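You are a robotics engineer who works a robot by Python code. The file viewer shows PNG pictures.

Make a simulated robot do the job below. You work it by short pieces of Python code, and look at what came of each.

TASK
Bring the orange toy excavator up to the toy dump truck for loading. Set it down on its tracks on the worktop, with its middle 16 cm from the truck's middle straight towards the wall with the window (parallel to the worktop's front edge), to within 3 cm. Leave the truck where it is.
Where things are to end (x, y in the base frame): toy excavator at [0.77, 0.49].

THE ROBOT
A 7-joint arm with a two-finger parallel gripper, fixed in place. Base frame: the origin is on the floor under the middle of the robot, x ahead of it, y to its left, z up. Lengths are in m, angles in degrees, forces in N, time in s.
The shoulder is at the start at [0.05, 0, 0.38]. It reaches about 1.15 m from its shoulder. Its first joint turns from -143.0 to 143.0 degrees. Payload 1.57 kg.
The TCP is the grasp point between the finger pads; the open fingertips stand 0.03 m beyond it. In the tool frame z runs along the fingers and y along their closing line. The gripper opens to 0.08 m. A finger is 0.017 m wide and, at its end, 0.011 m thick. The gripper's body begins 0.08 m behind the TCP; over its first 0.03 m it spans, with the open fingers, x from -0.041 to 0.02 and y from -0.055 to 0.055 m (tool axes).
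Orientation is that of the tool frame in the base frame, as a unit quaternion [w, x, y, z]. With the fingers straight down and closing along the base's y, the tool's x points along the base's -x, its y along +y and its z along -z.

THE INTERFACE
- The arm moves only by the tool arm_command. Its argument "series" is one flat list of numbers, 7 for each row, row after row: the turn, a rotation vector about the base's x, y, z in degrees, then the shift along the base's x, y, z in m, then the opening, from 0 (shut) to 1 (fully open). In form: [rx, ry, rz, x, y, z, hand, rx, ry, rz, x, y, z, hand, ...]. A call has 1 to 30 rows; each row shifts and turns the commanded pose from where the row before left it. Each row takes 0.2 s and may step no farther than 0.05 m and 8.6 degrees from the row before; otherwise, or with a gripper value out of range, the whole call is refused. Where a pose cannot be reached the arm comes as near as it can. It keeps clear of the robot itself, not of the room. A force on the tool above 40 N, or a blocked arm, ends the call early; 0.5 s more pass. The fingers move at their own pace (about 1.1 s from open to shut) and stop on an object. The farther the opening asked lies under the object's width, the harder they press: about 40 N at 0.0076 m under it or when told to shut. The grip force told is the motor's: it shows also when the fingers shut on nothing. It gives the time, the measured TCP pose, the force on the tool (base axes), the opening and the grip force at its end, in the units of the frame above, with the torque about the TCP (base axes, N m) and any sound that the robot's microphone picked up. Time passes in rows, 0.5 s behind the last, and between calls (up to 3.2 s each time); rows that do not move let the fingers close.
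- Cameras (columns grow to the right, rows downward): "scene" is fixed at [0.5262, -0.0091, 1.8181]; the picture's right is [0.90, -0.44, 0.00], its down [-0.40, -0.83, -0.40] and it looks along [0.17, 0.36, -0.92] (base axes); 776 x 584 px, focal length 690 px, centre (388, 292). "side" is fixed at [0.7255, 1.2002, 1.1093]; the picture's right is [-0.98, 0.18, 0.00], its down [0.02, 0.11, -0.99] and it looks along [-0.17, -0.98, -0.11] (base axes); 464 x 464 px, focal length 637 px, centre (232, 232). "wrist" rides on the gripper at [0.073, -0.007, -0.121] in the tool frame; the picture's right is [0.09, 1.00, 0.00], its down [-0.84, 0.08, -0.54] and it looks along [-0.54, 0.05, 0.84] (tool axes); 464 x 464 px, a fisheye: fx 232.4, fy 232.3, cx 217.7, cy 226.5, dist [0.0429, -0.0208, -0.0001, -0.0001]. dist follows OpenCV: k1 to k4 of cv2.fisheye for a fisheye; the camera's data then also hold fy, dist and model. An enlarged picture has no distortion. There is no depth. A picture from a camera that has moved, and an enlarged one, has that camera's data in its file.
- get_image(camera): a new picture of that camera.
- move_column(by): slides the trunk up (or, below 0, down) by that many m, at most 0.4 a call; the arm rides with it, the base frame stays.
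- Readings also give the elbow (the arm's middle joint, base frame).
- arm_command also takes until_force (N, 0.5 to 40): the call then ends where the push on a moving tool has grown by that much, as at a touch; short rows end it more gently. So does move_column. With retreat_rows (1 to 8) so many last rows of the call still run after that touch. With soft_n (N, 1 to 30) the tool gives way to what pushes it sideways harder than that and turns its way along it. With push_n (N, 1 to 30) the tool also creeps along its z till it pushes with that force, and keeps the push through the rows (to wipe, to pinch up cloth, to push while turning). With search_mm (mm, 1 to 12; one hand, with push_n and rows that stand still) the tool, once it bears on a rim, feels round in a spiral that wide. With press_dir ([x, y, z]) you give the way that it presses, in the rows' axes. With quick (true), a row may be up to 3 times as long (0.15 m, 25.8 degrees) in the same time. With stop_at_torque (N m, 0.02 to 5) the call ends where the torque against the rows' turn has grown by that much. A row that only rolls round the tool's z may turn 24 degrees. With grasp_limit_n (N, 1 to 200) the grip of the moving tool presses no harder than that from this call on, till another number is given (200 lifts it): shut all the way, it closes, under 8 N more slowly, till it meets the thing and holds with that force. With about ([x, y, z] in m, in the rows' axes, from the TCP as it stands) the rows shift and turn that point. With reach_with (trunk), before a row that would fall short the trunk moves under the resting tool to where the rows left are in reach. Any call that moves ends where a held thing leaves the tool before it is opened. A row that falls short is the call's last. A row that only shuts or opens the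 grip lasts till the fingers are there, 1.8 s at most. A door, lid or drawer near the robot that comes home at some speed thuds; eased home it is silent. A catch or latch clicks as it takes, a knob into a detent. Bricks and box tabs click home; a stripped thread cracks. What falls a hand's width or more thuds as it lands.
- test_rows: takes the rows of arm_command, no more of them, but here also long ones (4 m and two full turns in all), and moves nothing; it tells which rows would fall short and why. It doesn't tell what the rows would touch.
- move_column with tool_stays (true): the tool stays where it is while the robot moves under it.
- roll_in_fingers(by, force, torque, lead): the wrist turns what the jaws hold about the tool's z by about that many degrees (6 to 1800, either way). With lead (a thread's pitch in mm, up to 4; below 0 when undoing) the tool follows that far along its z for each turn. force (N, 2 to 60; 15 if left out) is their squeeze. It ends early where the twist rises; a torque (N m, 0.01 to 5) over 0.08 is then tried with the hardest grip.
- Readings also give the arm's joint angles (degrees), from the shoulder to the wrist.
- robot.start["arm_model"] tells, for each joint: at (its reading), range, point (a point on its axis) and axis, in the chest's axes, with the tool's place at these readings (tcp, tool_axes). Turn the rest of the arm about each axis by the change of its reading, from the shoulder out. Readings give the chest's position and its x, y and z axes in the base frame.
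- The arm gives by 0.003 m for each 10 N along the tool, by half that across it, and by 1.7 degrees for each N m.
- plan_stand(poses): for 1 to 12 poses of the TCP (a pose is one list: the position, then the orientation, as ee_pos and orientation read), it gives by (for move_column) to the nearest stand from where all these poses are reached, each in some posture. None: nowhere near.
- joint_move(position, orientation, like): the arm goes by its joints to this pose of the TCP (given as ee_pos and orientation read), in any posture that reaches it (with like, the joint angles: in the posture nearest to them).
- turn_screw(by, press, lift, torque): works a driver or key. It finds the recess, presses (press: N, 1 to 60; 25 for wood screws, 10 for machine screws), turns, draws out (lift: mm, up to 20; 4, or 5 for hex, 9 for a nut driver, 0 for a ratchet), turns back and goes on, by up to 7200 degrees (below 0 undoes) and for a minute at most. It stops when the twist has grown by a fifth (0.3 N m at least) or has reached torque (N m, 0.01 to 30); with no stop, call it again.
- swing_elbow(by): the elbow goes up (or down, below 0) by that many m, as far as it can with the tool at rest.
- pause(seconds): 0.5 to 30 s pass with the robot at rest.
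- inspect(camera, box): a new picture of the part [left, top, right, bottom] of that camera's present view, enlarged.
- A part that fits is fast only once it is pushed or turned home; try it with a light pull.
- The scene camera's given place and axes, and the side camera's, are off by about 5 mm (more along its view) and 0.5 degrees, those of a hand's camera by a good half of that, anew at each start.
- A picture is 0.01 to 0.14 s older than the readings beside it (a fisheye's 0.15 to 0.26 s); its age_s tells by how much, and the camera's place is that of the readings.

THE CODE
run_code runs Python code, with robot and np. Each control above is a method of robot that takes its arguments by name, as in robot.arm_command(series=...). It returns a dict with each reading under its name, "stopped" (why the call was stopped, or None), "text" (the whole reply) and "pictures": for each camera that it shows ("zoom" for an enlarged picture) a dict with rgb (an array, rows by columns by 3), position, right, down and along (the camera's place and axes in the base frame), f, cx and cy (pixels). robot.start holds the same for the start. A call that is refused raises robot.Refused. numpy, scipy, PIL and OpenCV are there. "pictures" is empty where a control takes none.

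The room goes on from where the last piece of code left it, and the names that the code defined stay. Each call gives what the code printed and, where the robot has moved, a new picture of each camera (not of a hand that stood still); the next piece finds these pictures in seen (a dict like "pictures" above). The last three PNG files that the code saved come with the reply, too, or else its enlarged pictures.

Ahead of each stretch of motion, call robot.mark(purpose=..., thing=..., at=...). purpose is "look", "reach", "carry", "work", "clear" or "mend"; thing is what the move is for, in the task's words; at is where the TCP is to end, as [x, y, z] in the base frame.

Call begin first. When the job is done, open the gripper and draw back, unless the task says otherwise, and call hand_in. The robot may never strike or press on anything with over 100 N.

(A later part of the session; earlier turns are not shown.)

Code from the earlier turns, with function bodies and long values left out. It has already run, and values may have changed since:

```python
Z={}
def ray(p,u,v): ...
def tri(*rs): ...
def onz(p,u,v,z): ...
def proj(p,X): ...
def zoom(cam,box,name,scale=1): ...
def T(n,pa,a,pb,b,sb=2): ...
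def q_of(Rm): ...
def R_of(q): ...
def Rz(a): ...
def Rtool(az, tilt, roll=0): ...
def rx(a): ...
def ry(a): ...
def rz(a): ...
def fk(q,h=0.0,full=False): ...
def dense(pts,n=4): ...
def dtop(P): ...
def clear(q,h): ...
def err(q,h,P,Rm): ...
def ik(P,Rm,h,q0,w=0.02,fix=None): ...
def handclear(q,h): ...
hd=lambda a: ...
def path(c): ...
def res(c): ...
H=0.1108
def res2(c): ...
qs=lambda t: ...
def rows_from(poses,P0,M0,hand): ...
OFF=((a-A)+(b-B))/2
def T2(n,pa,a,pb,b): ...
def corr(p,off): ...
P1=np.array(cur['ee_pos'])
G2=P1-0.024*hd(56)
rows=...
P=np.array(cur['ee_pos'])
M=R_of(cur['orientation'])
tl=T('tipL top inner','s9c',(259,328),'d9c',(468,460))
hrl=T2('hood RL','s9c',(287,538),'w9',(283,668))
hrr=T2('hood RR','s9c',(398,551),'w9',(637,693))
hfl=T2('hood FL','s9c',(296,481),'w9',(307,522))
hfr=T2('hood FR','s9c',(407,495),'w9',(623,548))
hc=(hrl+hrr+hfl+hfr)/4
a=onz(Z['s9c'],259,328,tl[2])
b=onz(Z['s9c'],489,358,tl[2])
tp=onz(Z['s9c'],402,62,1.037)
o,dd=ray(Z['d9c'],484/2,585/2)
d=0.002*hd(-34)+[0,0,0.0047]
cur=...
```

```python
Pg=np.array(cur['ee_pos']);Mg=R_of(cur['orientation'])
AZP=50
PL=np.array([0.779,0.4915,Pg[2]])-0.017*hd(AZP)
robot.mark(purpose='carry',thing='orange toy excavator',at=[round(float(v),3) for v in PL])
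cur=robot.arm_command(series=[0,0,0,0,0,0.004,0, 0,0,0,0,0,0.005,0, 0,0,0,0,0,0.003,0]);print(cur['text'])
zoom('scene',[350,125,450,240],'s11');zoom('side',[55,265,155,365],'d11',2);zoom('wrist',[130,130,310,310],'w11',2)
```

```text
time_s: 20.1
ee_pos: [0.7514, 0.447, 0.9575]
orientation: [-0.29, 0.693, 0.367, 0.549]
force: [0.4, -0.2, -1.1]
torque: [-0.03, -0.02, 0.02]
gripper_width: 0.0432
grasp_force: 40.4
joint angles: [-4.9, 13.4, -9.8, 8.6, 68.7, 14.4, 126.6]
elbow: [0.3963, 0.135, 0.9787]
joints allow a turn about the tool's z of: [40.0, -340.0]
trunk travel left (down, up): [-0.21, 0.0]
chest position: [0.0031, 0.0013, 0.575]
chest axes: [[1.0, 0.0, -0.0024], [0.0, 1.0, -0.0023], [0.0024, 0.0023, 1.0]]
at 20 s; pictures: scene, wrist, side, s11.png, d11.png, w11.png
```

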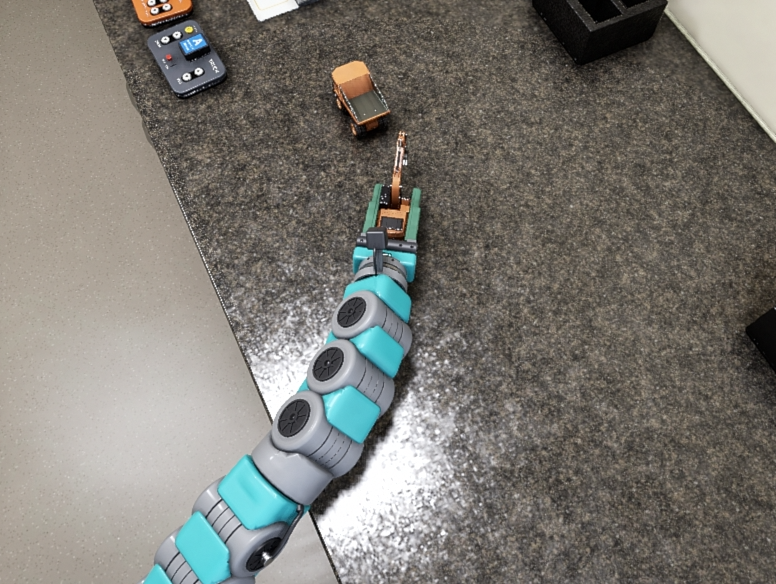

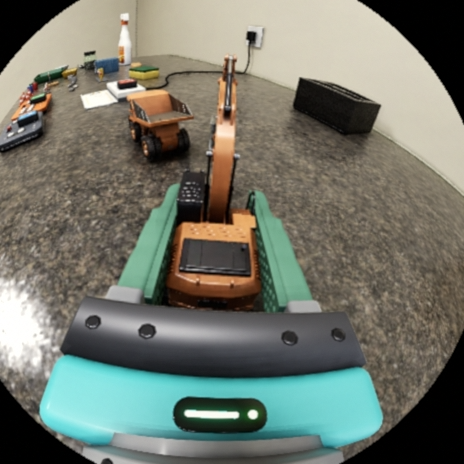

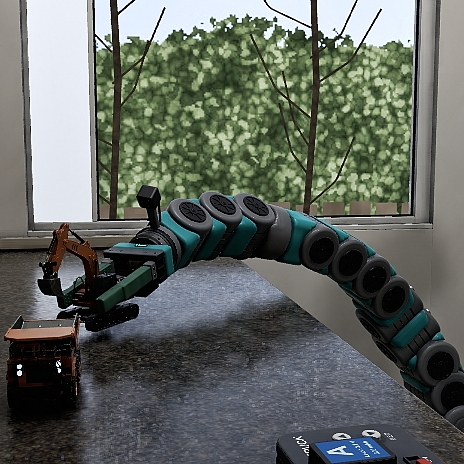

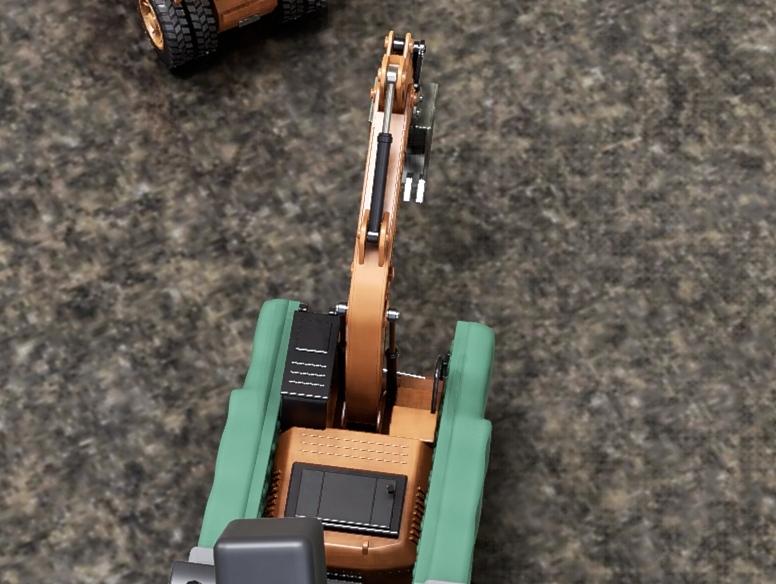

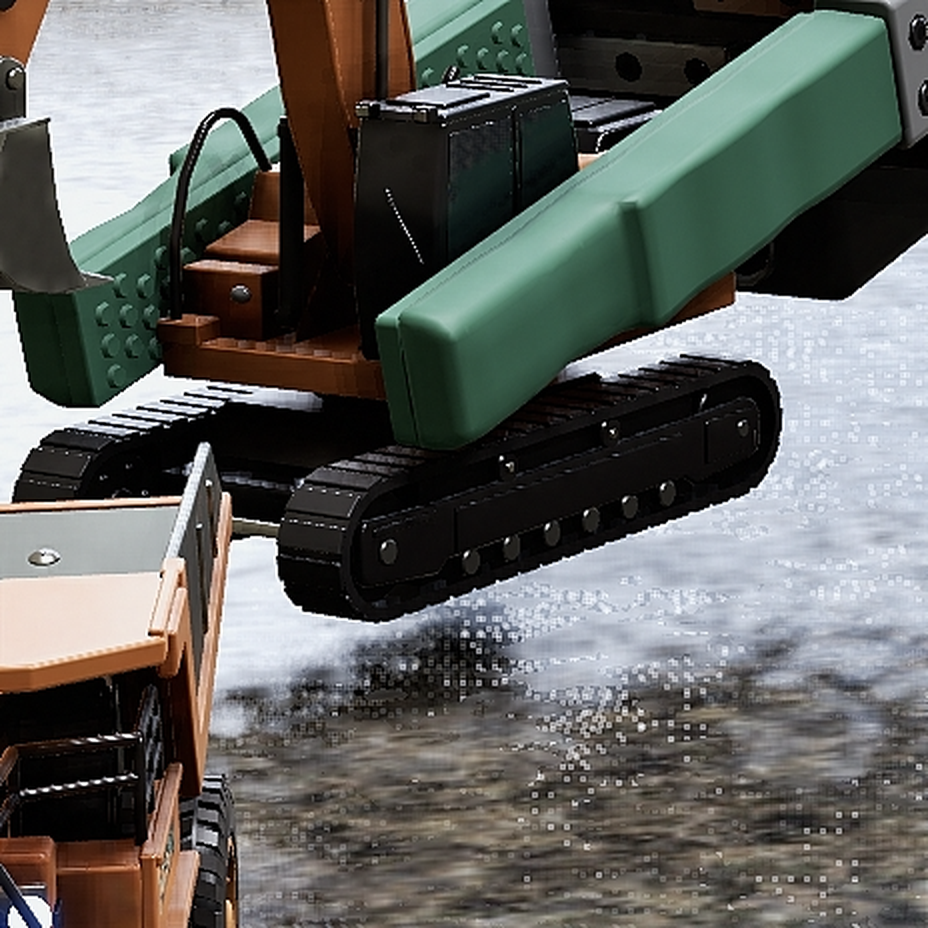

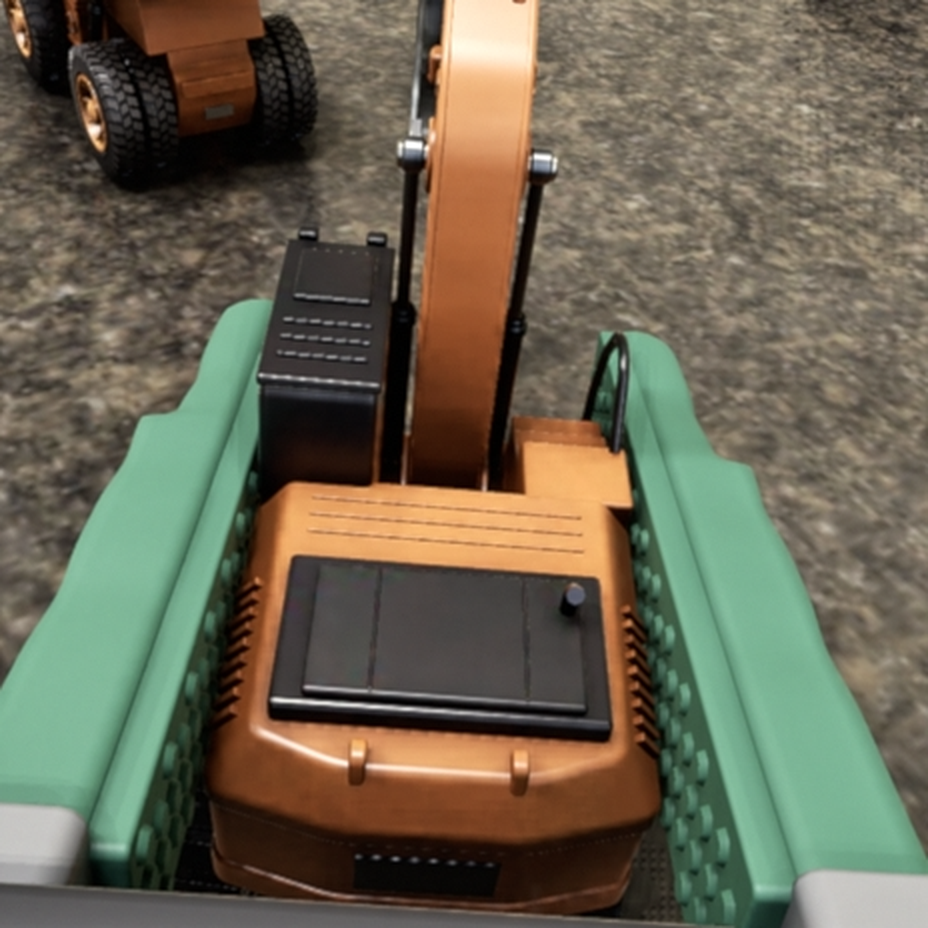

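```python
P=np.array(cur['ee_pos']);M=R_of(cur['orientation'])
az0=np.degrees(np.arctan2(M[1,2],M[0,2]))
PL=np.array([0.779,0.491,Pg[2]])-0.016*hd(AZP)
d=PL-P;d[2]=0
w=np.array([0.5,1,1,1,1,1,1,1,0.8,0.4]);w/=w.sum()
rows=[]
for i,a in enumerate(w): rows+=[0,0,float((AZP-az0)*a),float(d[0]*a),float(d[1]*a),(-0.0015 if i>=8 else 0.0),0.0]
for dz in [-0.003,-0.002,-0.002,-0.0015,-0.0015,-0.0015,-0.0015,-0.0015]: rows+=[0,0,0,0,0,dz,0.0]
t=robot.test_rows(series=rows);print(az0,PL,t['text'])
if t['text'].startswith('every row'):
    robot.mark(purpose='carry',thing='orange toy excavator',at=[round(float(v),3) for v in PL])
    cur=robot.arm_command(series=rows,until_force=3.0);print(cur['text'])
    print(clear(np.array(cur['joint angles']),H))
    zoom('scene',[320,50,460,230],'s12');zoom('side',[10,225,160,375],'d12',2);zoom('wrist',[130,130,310,310],'w12',2)
```

```text
55.74936717417417 [0.7687 0.4787 0.9464] every row is in reach
time_s: 23.9
ee_pos: [0.7689, 0.4789, 0.9461]
orientation: [-0.263, 0.709, 0.333, 0.563]
force: [0.6, -0.7, 0.9]
torque: [0.06, -0.07, -0.02]
gripper_width: 0.0432
grasp_force: 40.1
joint angles: [-7.6, 14.9, -10.8, 6.7, 55.2, 12.1, 141.0]
elbow: [0.4068, 0.1623, 0.9573]
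joints allow a turn about the tool's z of: [30.0, -340.0]
trunk travel left (down, up): [-0.21, 0.0]
chest position: [0.003, 0.0013, 0.575]
chest axes: [[1.0, -0.0001, -0.0023], [0.0001, 1.0, -0.0023], [0.0023, 0.0023, 1.0]]
stopped in row 17: the force on the tool changed by as much as was asked; the commanded pose now lies on the row's line, as far along as the tool got
(np.float64(0.06958436258412119), np.float64(0.3098))
at 24 s; pictures: scene, wrist, side, s12.png, d12.png, w12.png
```

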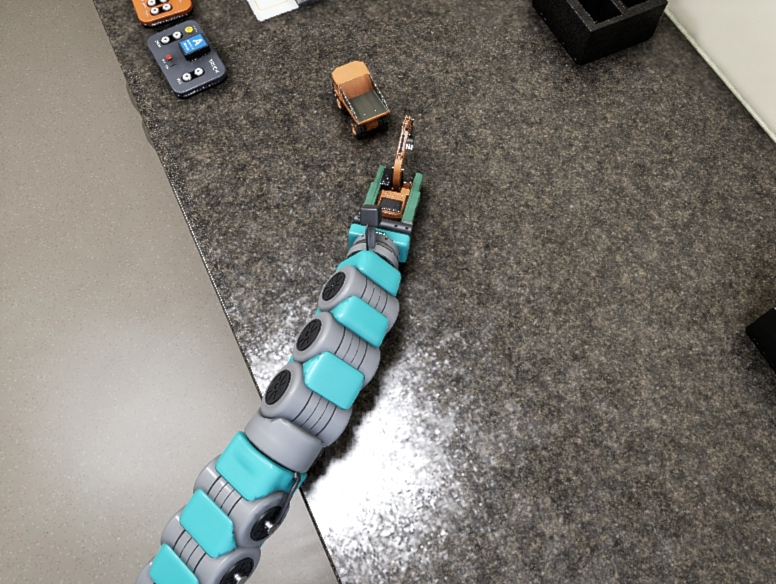

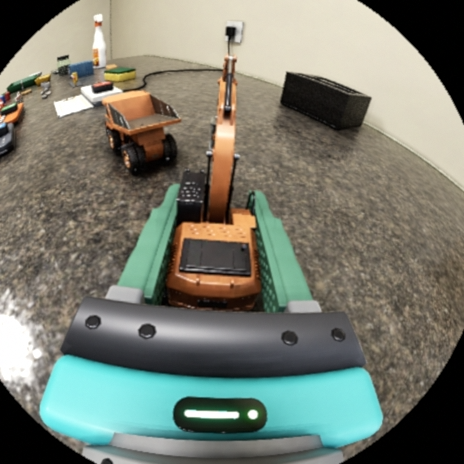

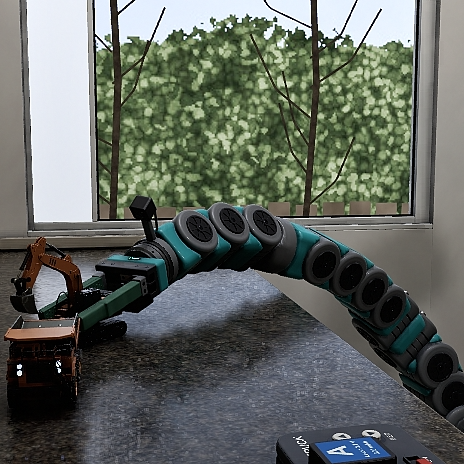

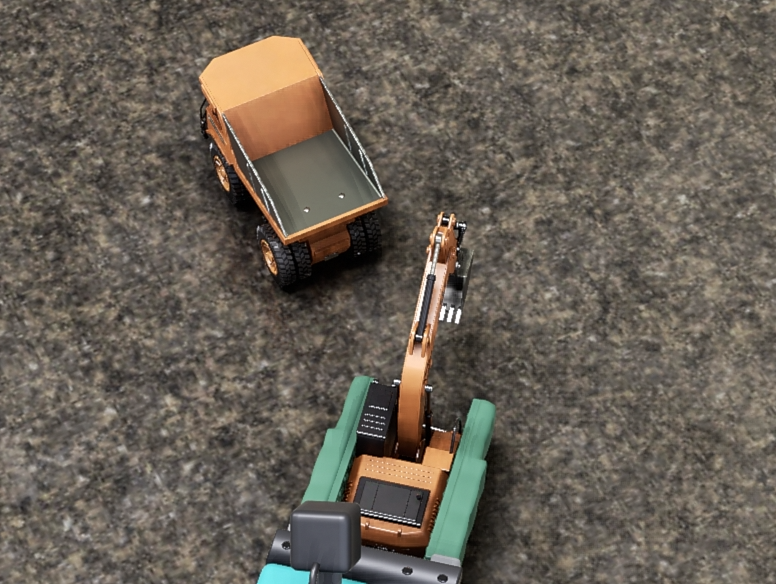

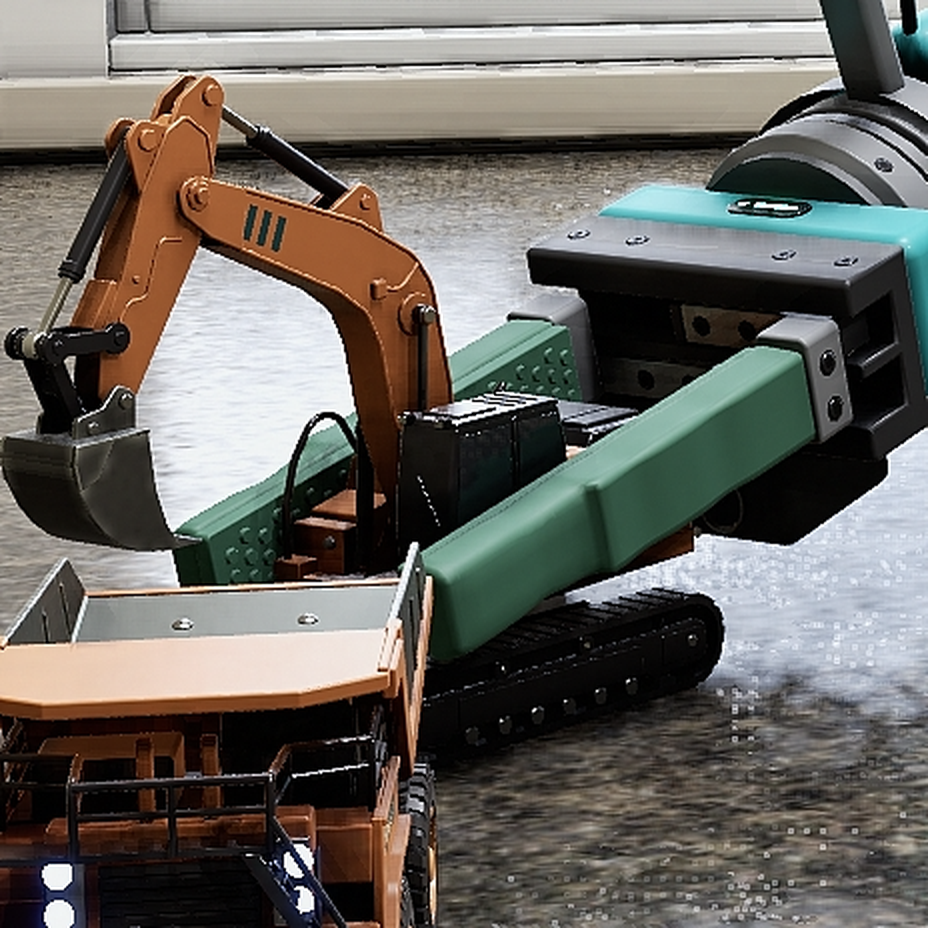

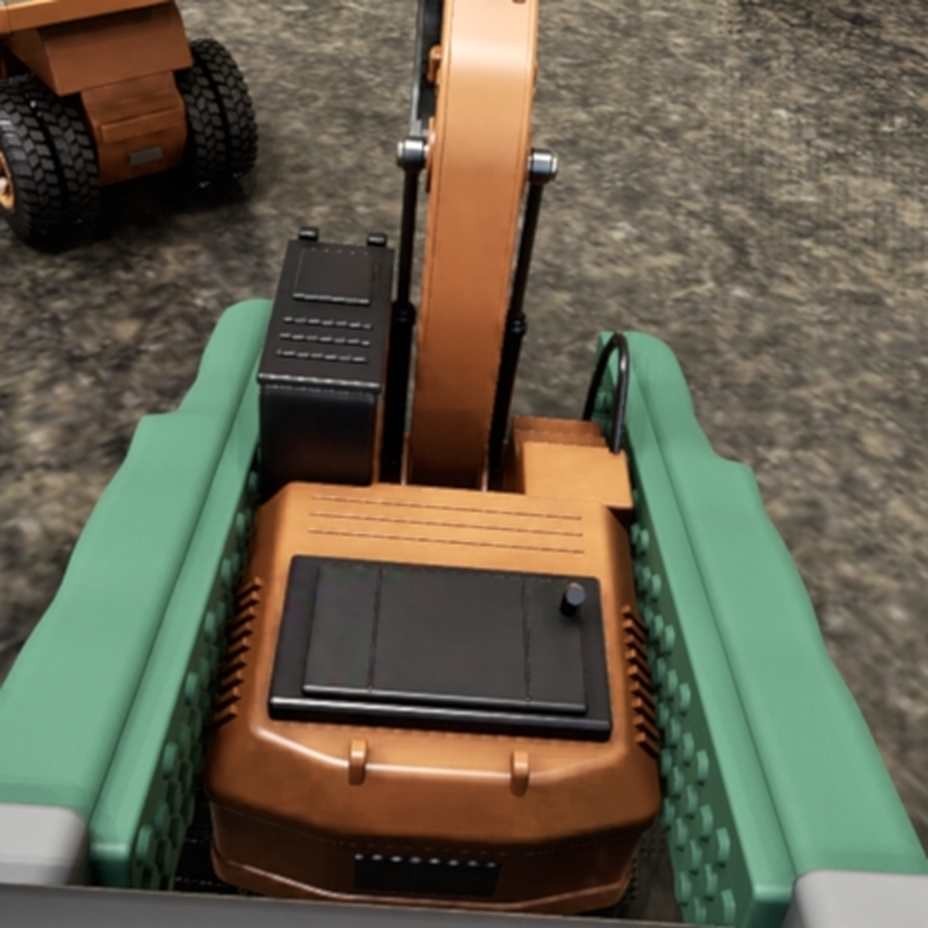

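```python
for k in ['s12','d12']: Z[k+'c']=corr(Z[k],OFF)
pin=T('pinL','s12c',(396,383),'d12c',(428,315))
TR=np.array([0.788,0.653])
bb=(pin+0.0159*hd(50)+0.0075*hd(-40))[:2];tc=(pin-0.0094*hd(50)+0.0075*hd(-40))[:2]
errs=[]
for n,m in [('overall middle',bb),('track middle',tc)]:
    e=(np.linalg.norm(m-TR+[0,0.16]),np.linalg.norm(m-[0.77,0.49]));errs+=e;print(n,m,np.round(e,4))
P=np.array(cur['ee_pos']);M=R_of(cur['orientation'])
back=np.array([0.004,0.013,0.026,0.042,0.06,0.08,0.1,0.118,0.132,0.14]);up=np.array([0.003,0.008,0.015,0.023,0.031,0.04,0.048,0.055,0.06,0.063])
poses=[(P-b*hd(50)+[0,0,u],M) for b,u in zip(back,up)]
q=np.array(cur['joint angles'])
for Pp,Mm in poses:
    q,e=ik(Pp+[-0.004,-0.0015,0.007],Mm,H,q,w=0.05);print(q.round(1),round(e,2),round(clear(q,H)[0],3))
rows=[0,0,0,0,0,0,1.0]+rows_from(poses,P,M,1.0)
t=robot.test_rows(series=rows);print(t['text'])
if max(errs)<0.025 and t['text'].startswith('every row'):
    robot.mark(purpose='clear',thing='orange toy excavator',at=[round(float(v),3) for v in poses[-1][0]])
    cur=robot.arm_command(series=rows);print(cur['text'])
    zoom('scene',[320,50,460,240],'s13');zoom('side',[0,225,170,395],'d13',2);zoom('wrist',[120,60,280,220],'w13',2)
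```

```text
pinL [0.7671 0.4934 0.9863] 3.2
overall middle [0.7831 0.5007] [0.0092 0.0169]
track middle [0.7668 0.4813] [0.0242 0.0092]
[ -7.5  14.7 -10.8   6.8  54.9  12.3 141.6] 0.0 0.075
[ -6.5  13.9 -11.1   7.5  57.7  12.3 139.7] 0.0 0.083
[ -5.5  12.9 -11.4   8.4  61.5  12.4 136.8] 0.0 0.094
[ -4.8  11.8 -11.4   9.6  65.6  12.6 133.3] 0.0 0.102
[ -4.5  10.6 -11.1  10.9  69.3  12.8 129.6] 0.0 0.11
[ -4.5   9.3 -10.6  12.1  72.1  13.2 126.2] 0.0 0.119
[ -4.5   8.2 -10.   13.3  74.2  13.6 123.3] 0.0 0.127
[ -4.5   7.2  -9.4  14.3  75.4  14.  121.1] 0.0 0.134
[ -4.5   6.5  -9.   14.9  76.1  14.3 119.6] 0.0 0.139
[ -4.4   6.1  -8.7  15.3  76.4  14.4 118.9] 0.0 0.142
every row is in reach
time_s: 27.2
ee_pos: [0.6784, 0.3713, 1.0094]
orientation: [-0.264, 0.709, 0.333, 0.562]
force: [0.9, 0.5, -0.3]
torque: [-0.03, 0.01, 0.0]
gripper_width: 0.0798
grasp_force: 0.0
joint angles: [-10.3, 6.5, -5.2, 15.6, 69.2, 13.6, 118.8]
elbow: [0.2937, 0.1004, 1.0493]
joints allow a turn about the tool's z of: [50.0, -310.0]
trunk travel left (down, up): [-0.21, 0.0]
chest position: [0.0026, 0.0011, 0.575]
chest axes: [[1.0, 0.0, -0.0016], [0.0, 1.0, -0.0019], [0.0016, 0.0019, 1.0]]
at 27 s; pictures: scene, wrist, side, s13.png, d13.png, w13.png
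```

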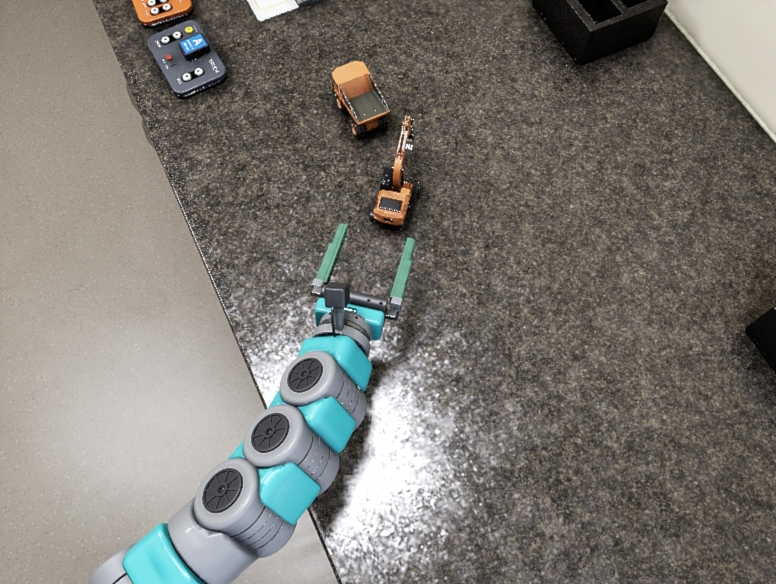

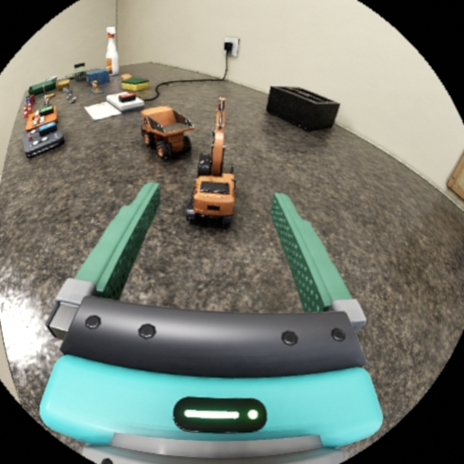

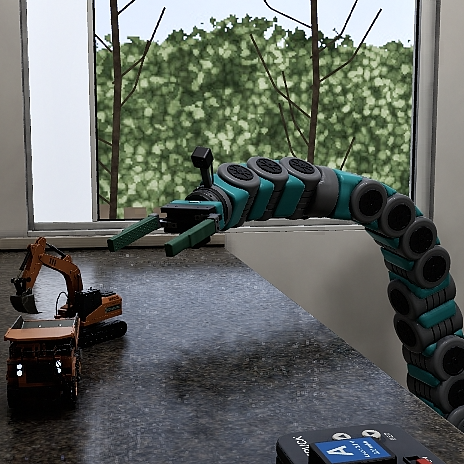

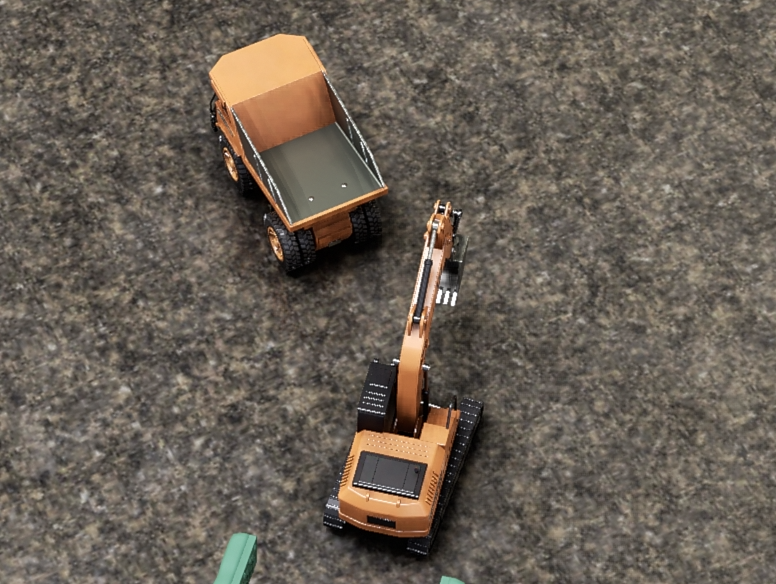

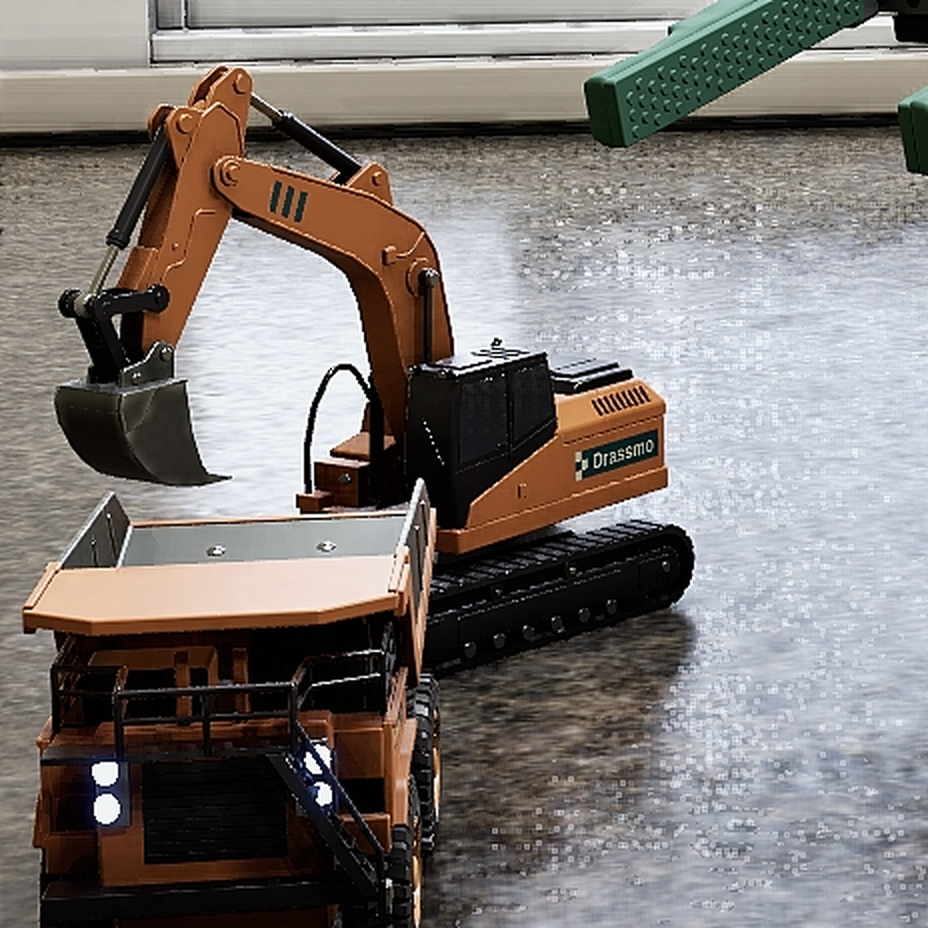

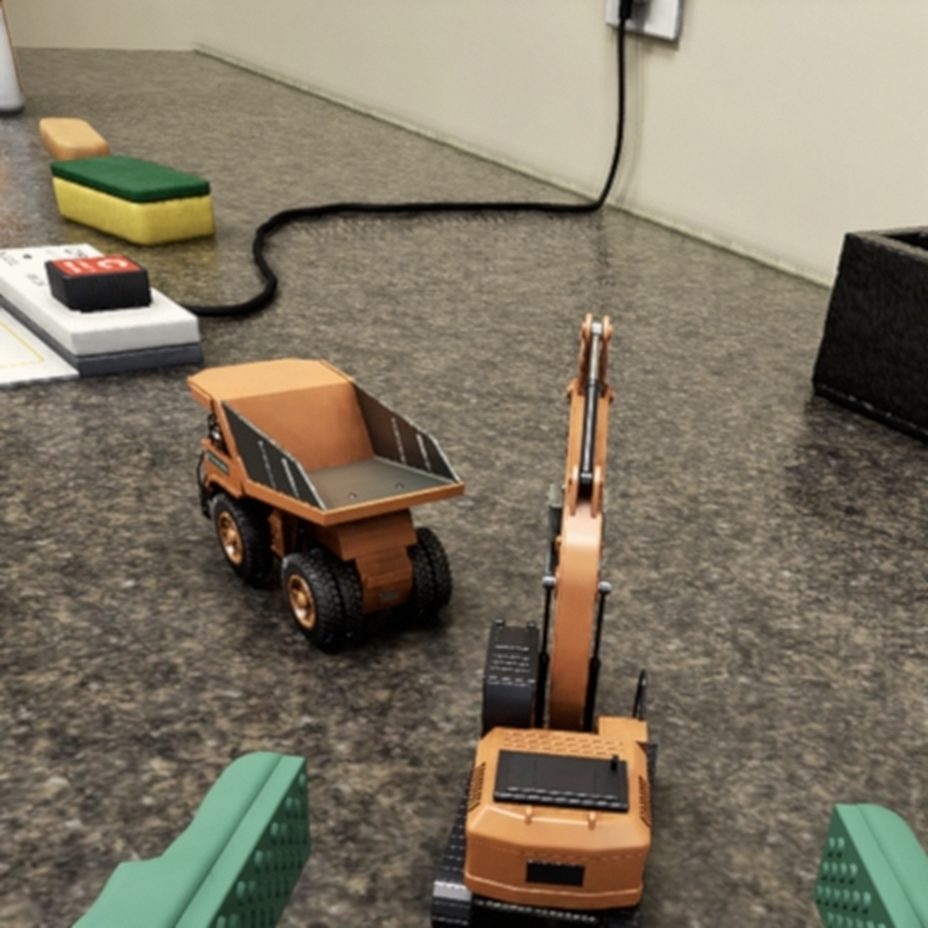

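```python
for k in ['s13','d13']: Z[k+'c']=corr(Z[k],OFF)
T('pinL','s13c',(396,362),'d13c',(431,277))
s1_=T('screw1','s13c',(311,199),'d13c',(326,545));s0_=T('screw1 at start','s2c',(412,363),'d3c',(482,160))
tRF=onz(Z['s13c'],483,402,0.922);tRR=onz(Z['s13c'],427,555,0.917);tLR=onz(Z['s13c'],323,525,0.917)
tc=(tRF+tLR)/2;print('tracks',tRF,tRR,tLR,'centre',tc)
rear=onz(Z['s13c'],380,535,0.934);front=onz(Z['s13c'],455,212,0.998);bb=(rear+front)/2;print('rear/front',rear,front,bb)
for m in (tc,bb): print(np.round(m[:2]-TR,4),round(np.linalg.norm(m[:2]-TR+[0,0.16]),4),round(np.linalg.norm(m[:2]-[0.77,0.49]),4))
```

```text
pinL [0.7673 0.4935 0.9865] 3.3
screw1 [0.7786 0.6122 0.9615] 3.7
screw1 at start [0.7787 0.6124 0.9616] 3.8
tracks [0.8166 0.4922 0.922 ] [0.7548 0.4299 0.917 ] [0.7168 0.4667 0.917 ] centre [0.7667 0.4795 0.9195]
rear/front [0.7352 0.4412 0.934 ] [0.8275 0.55   0.998 ] [0.7814 0.4956 0.966 ]
[-0.0213 -0.1735] 0.0252 0.011
[-0.0066 -0.1574] 0.0071 0.0127
at 27 s; pictures: none, as the robot has not moved
```

Request:
hand_in()

```text
Handed in.
```

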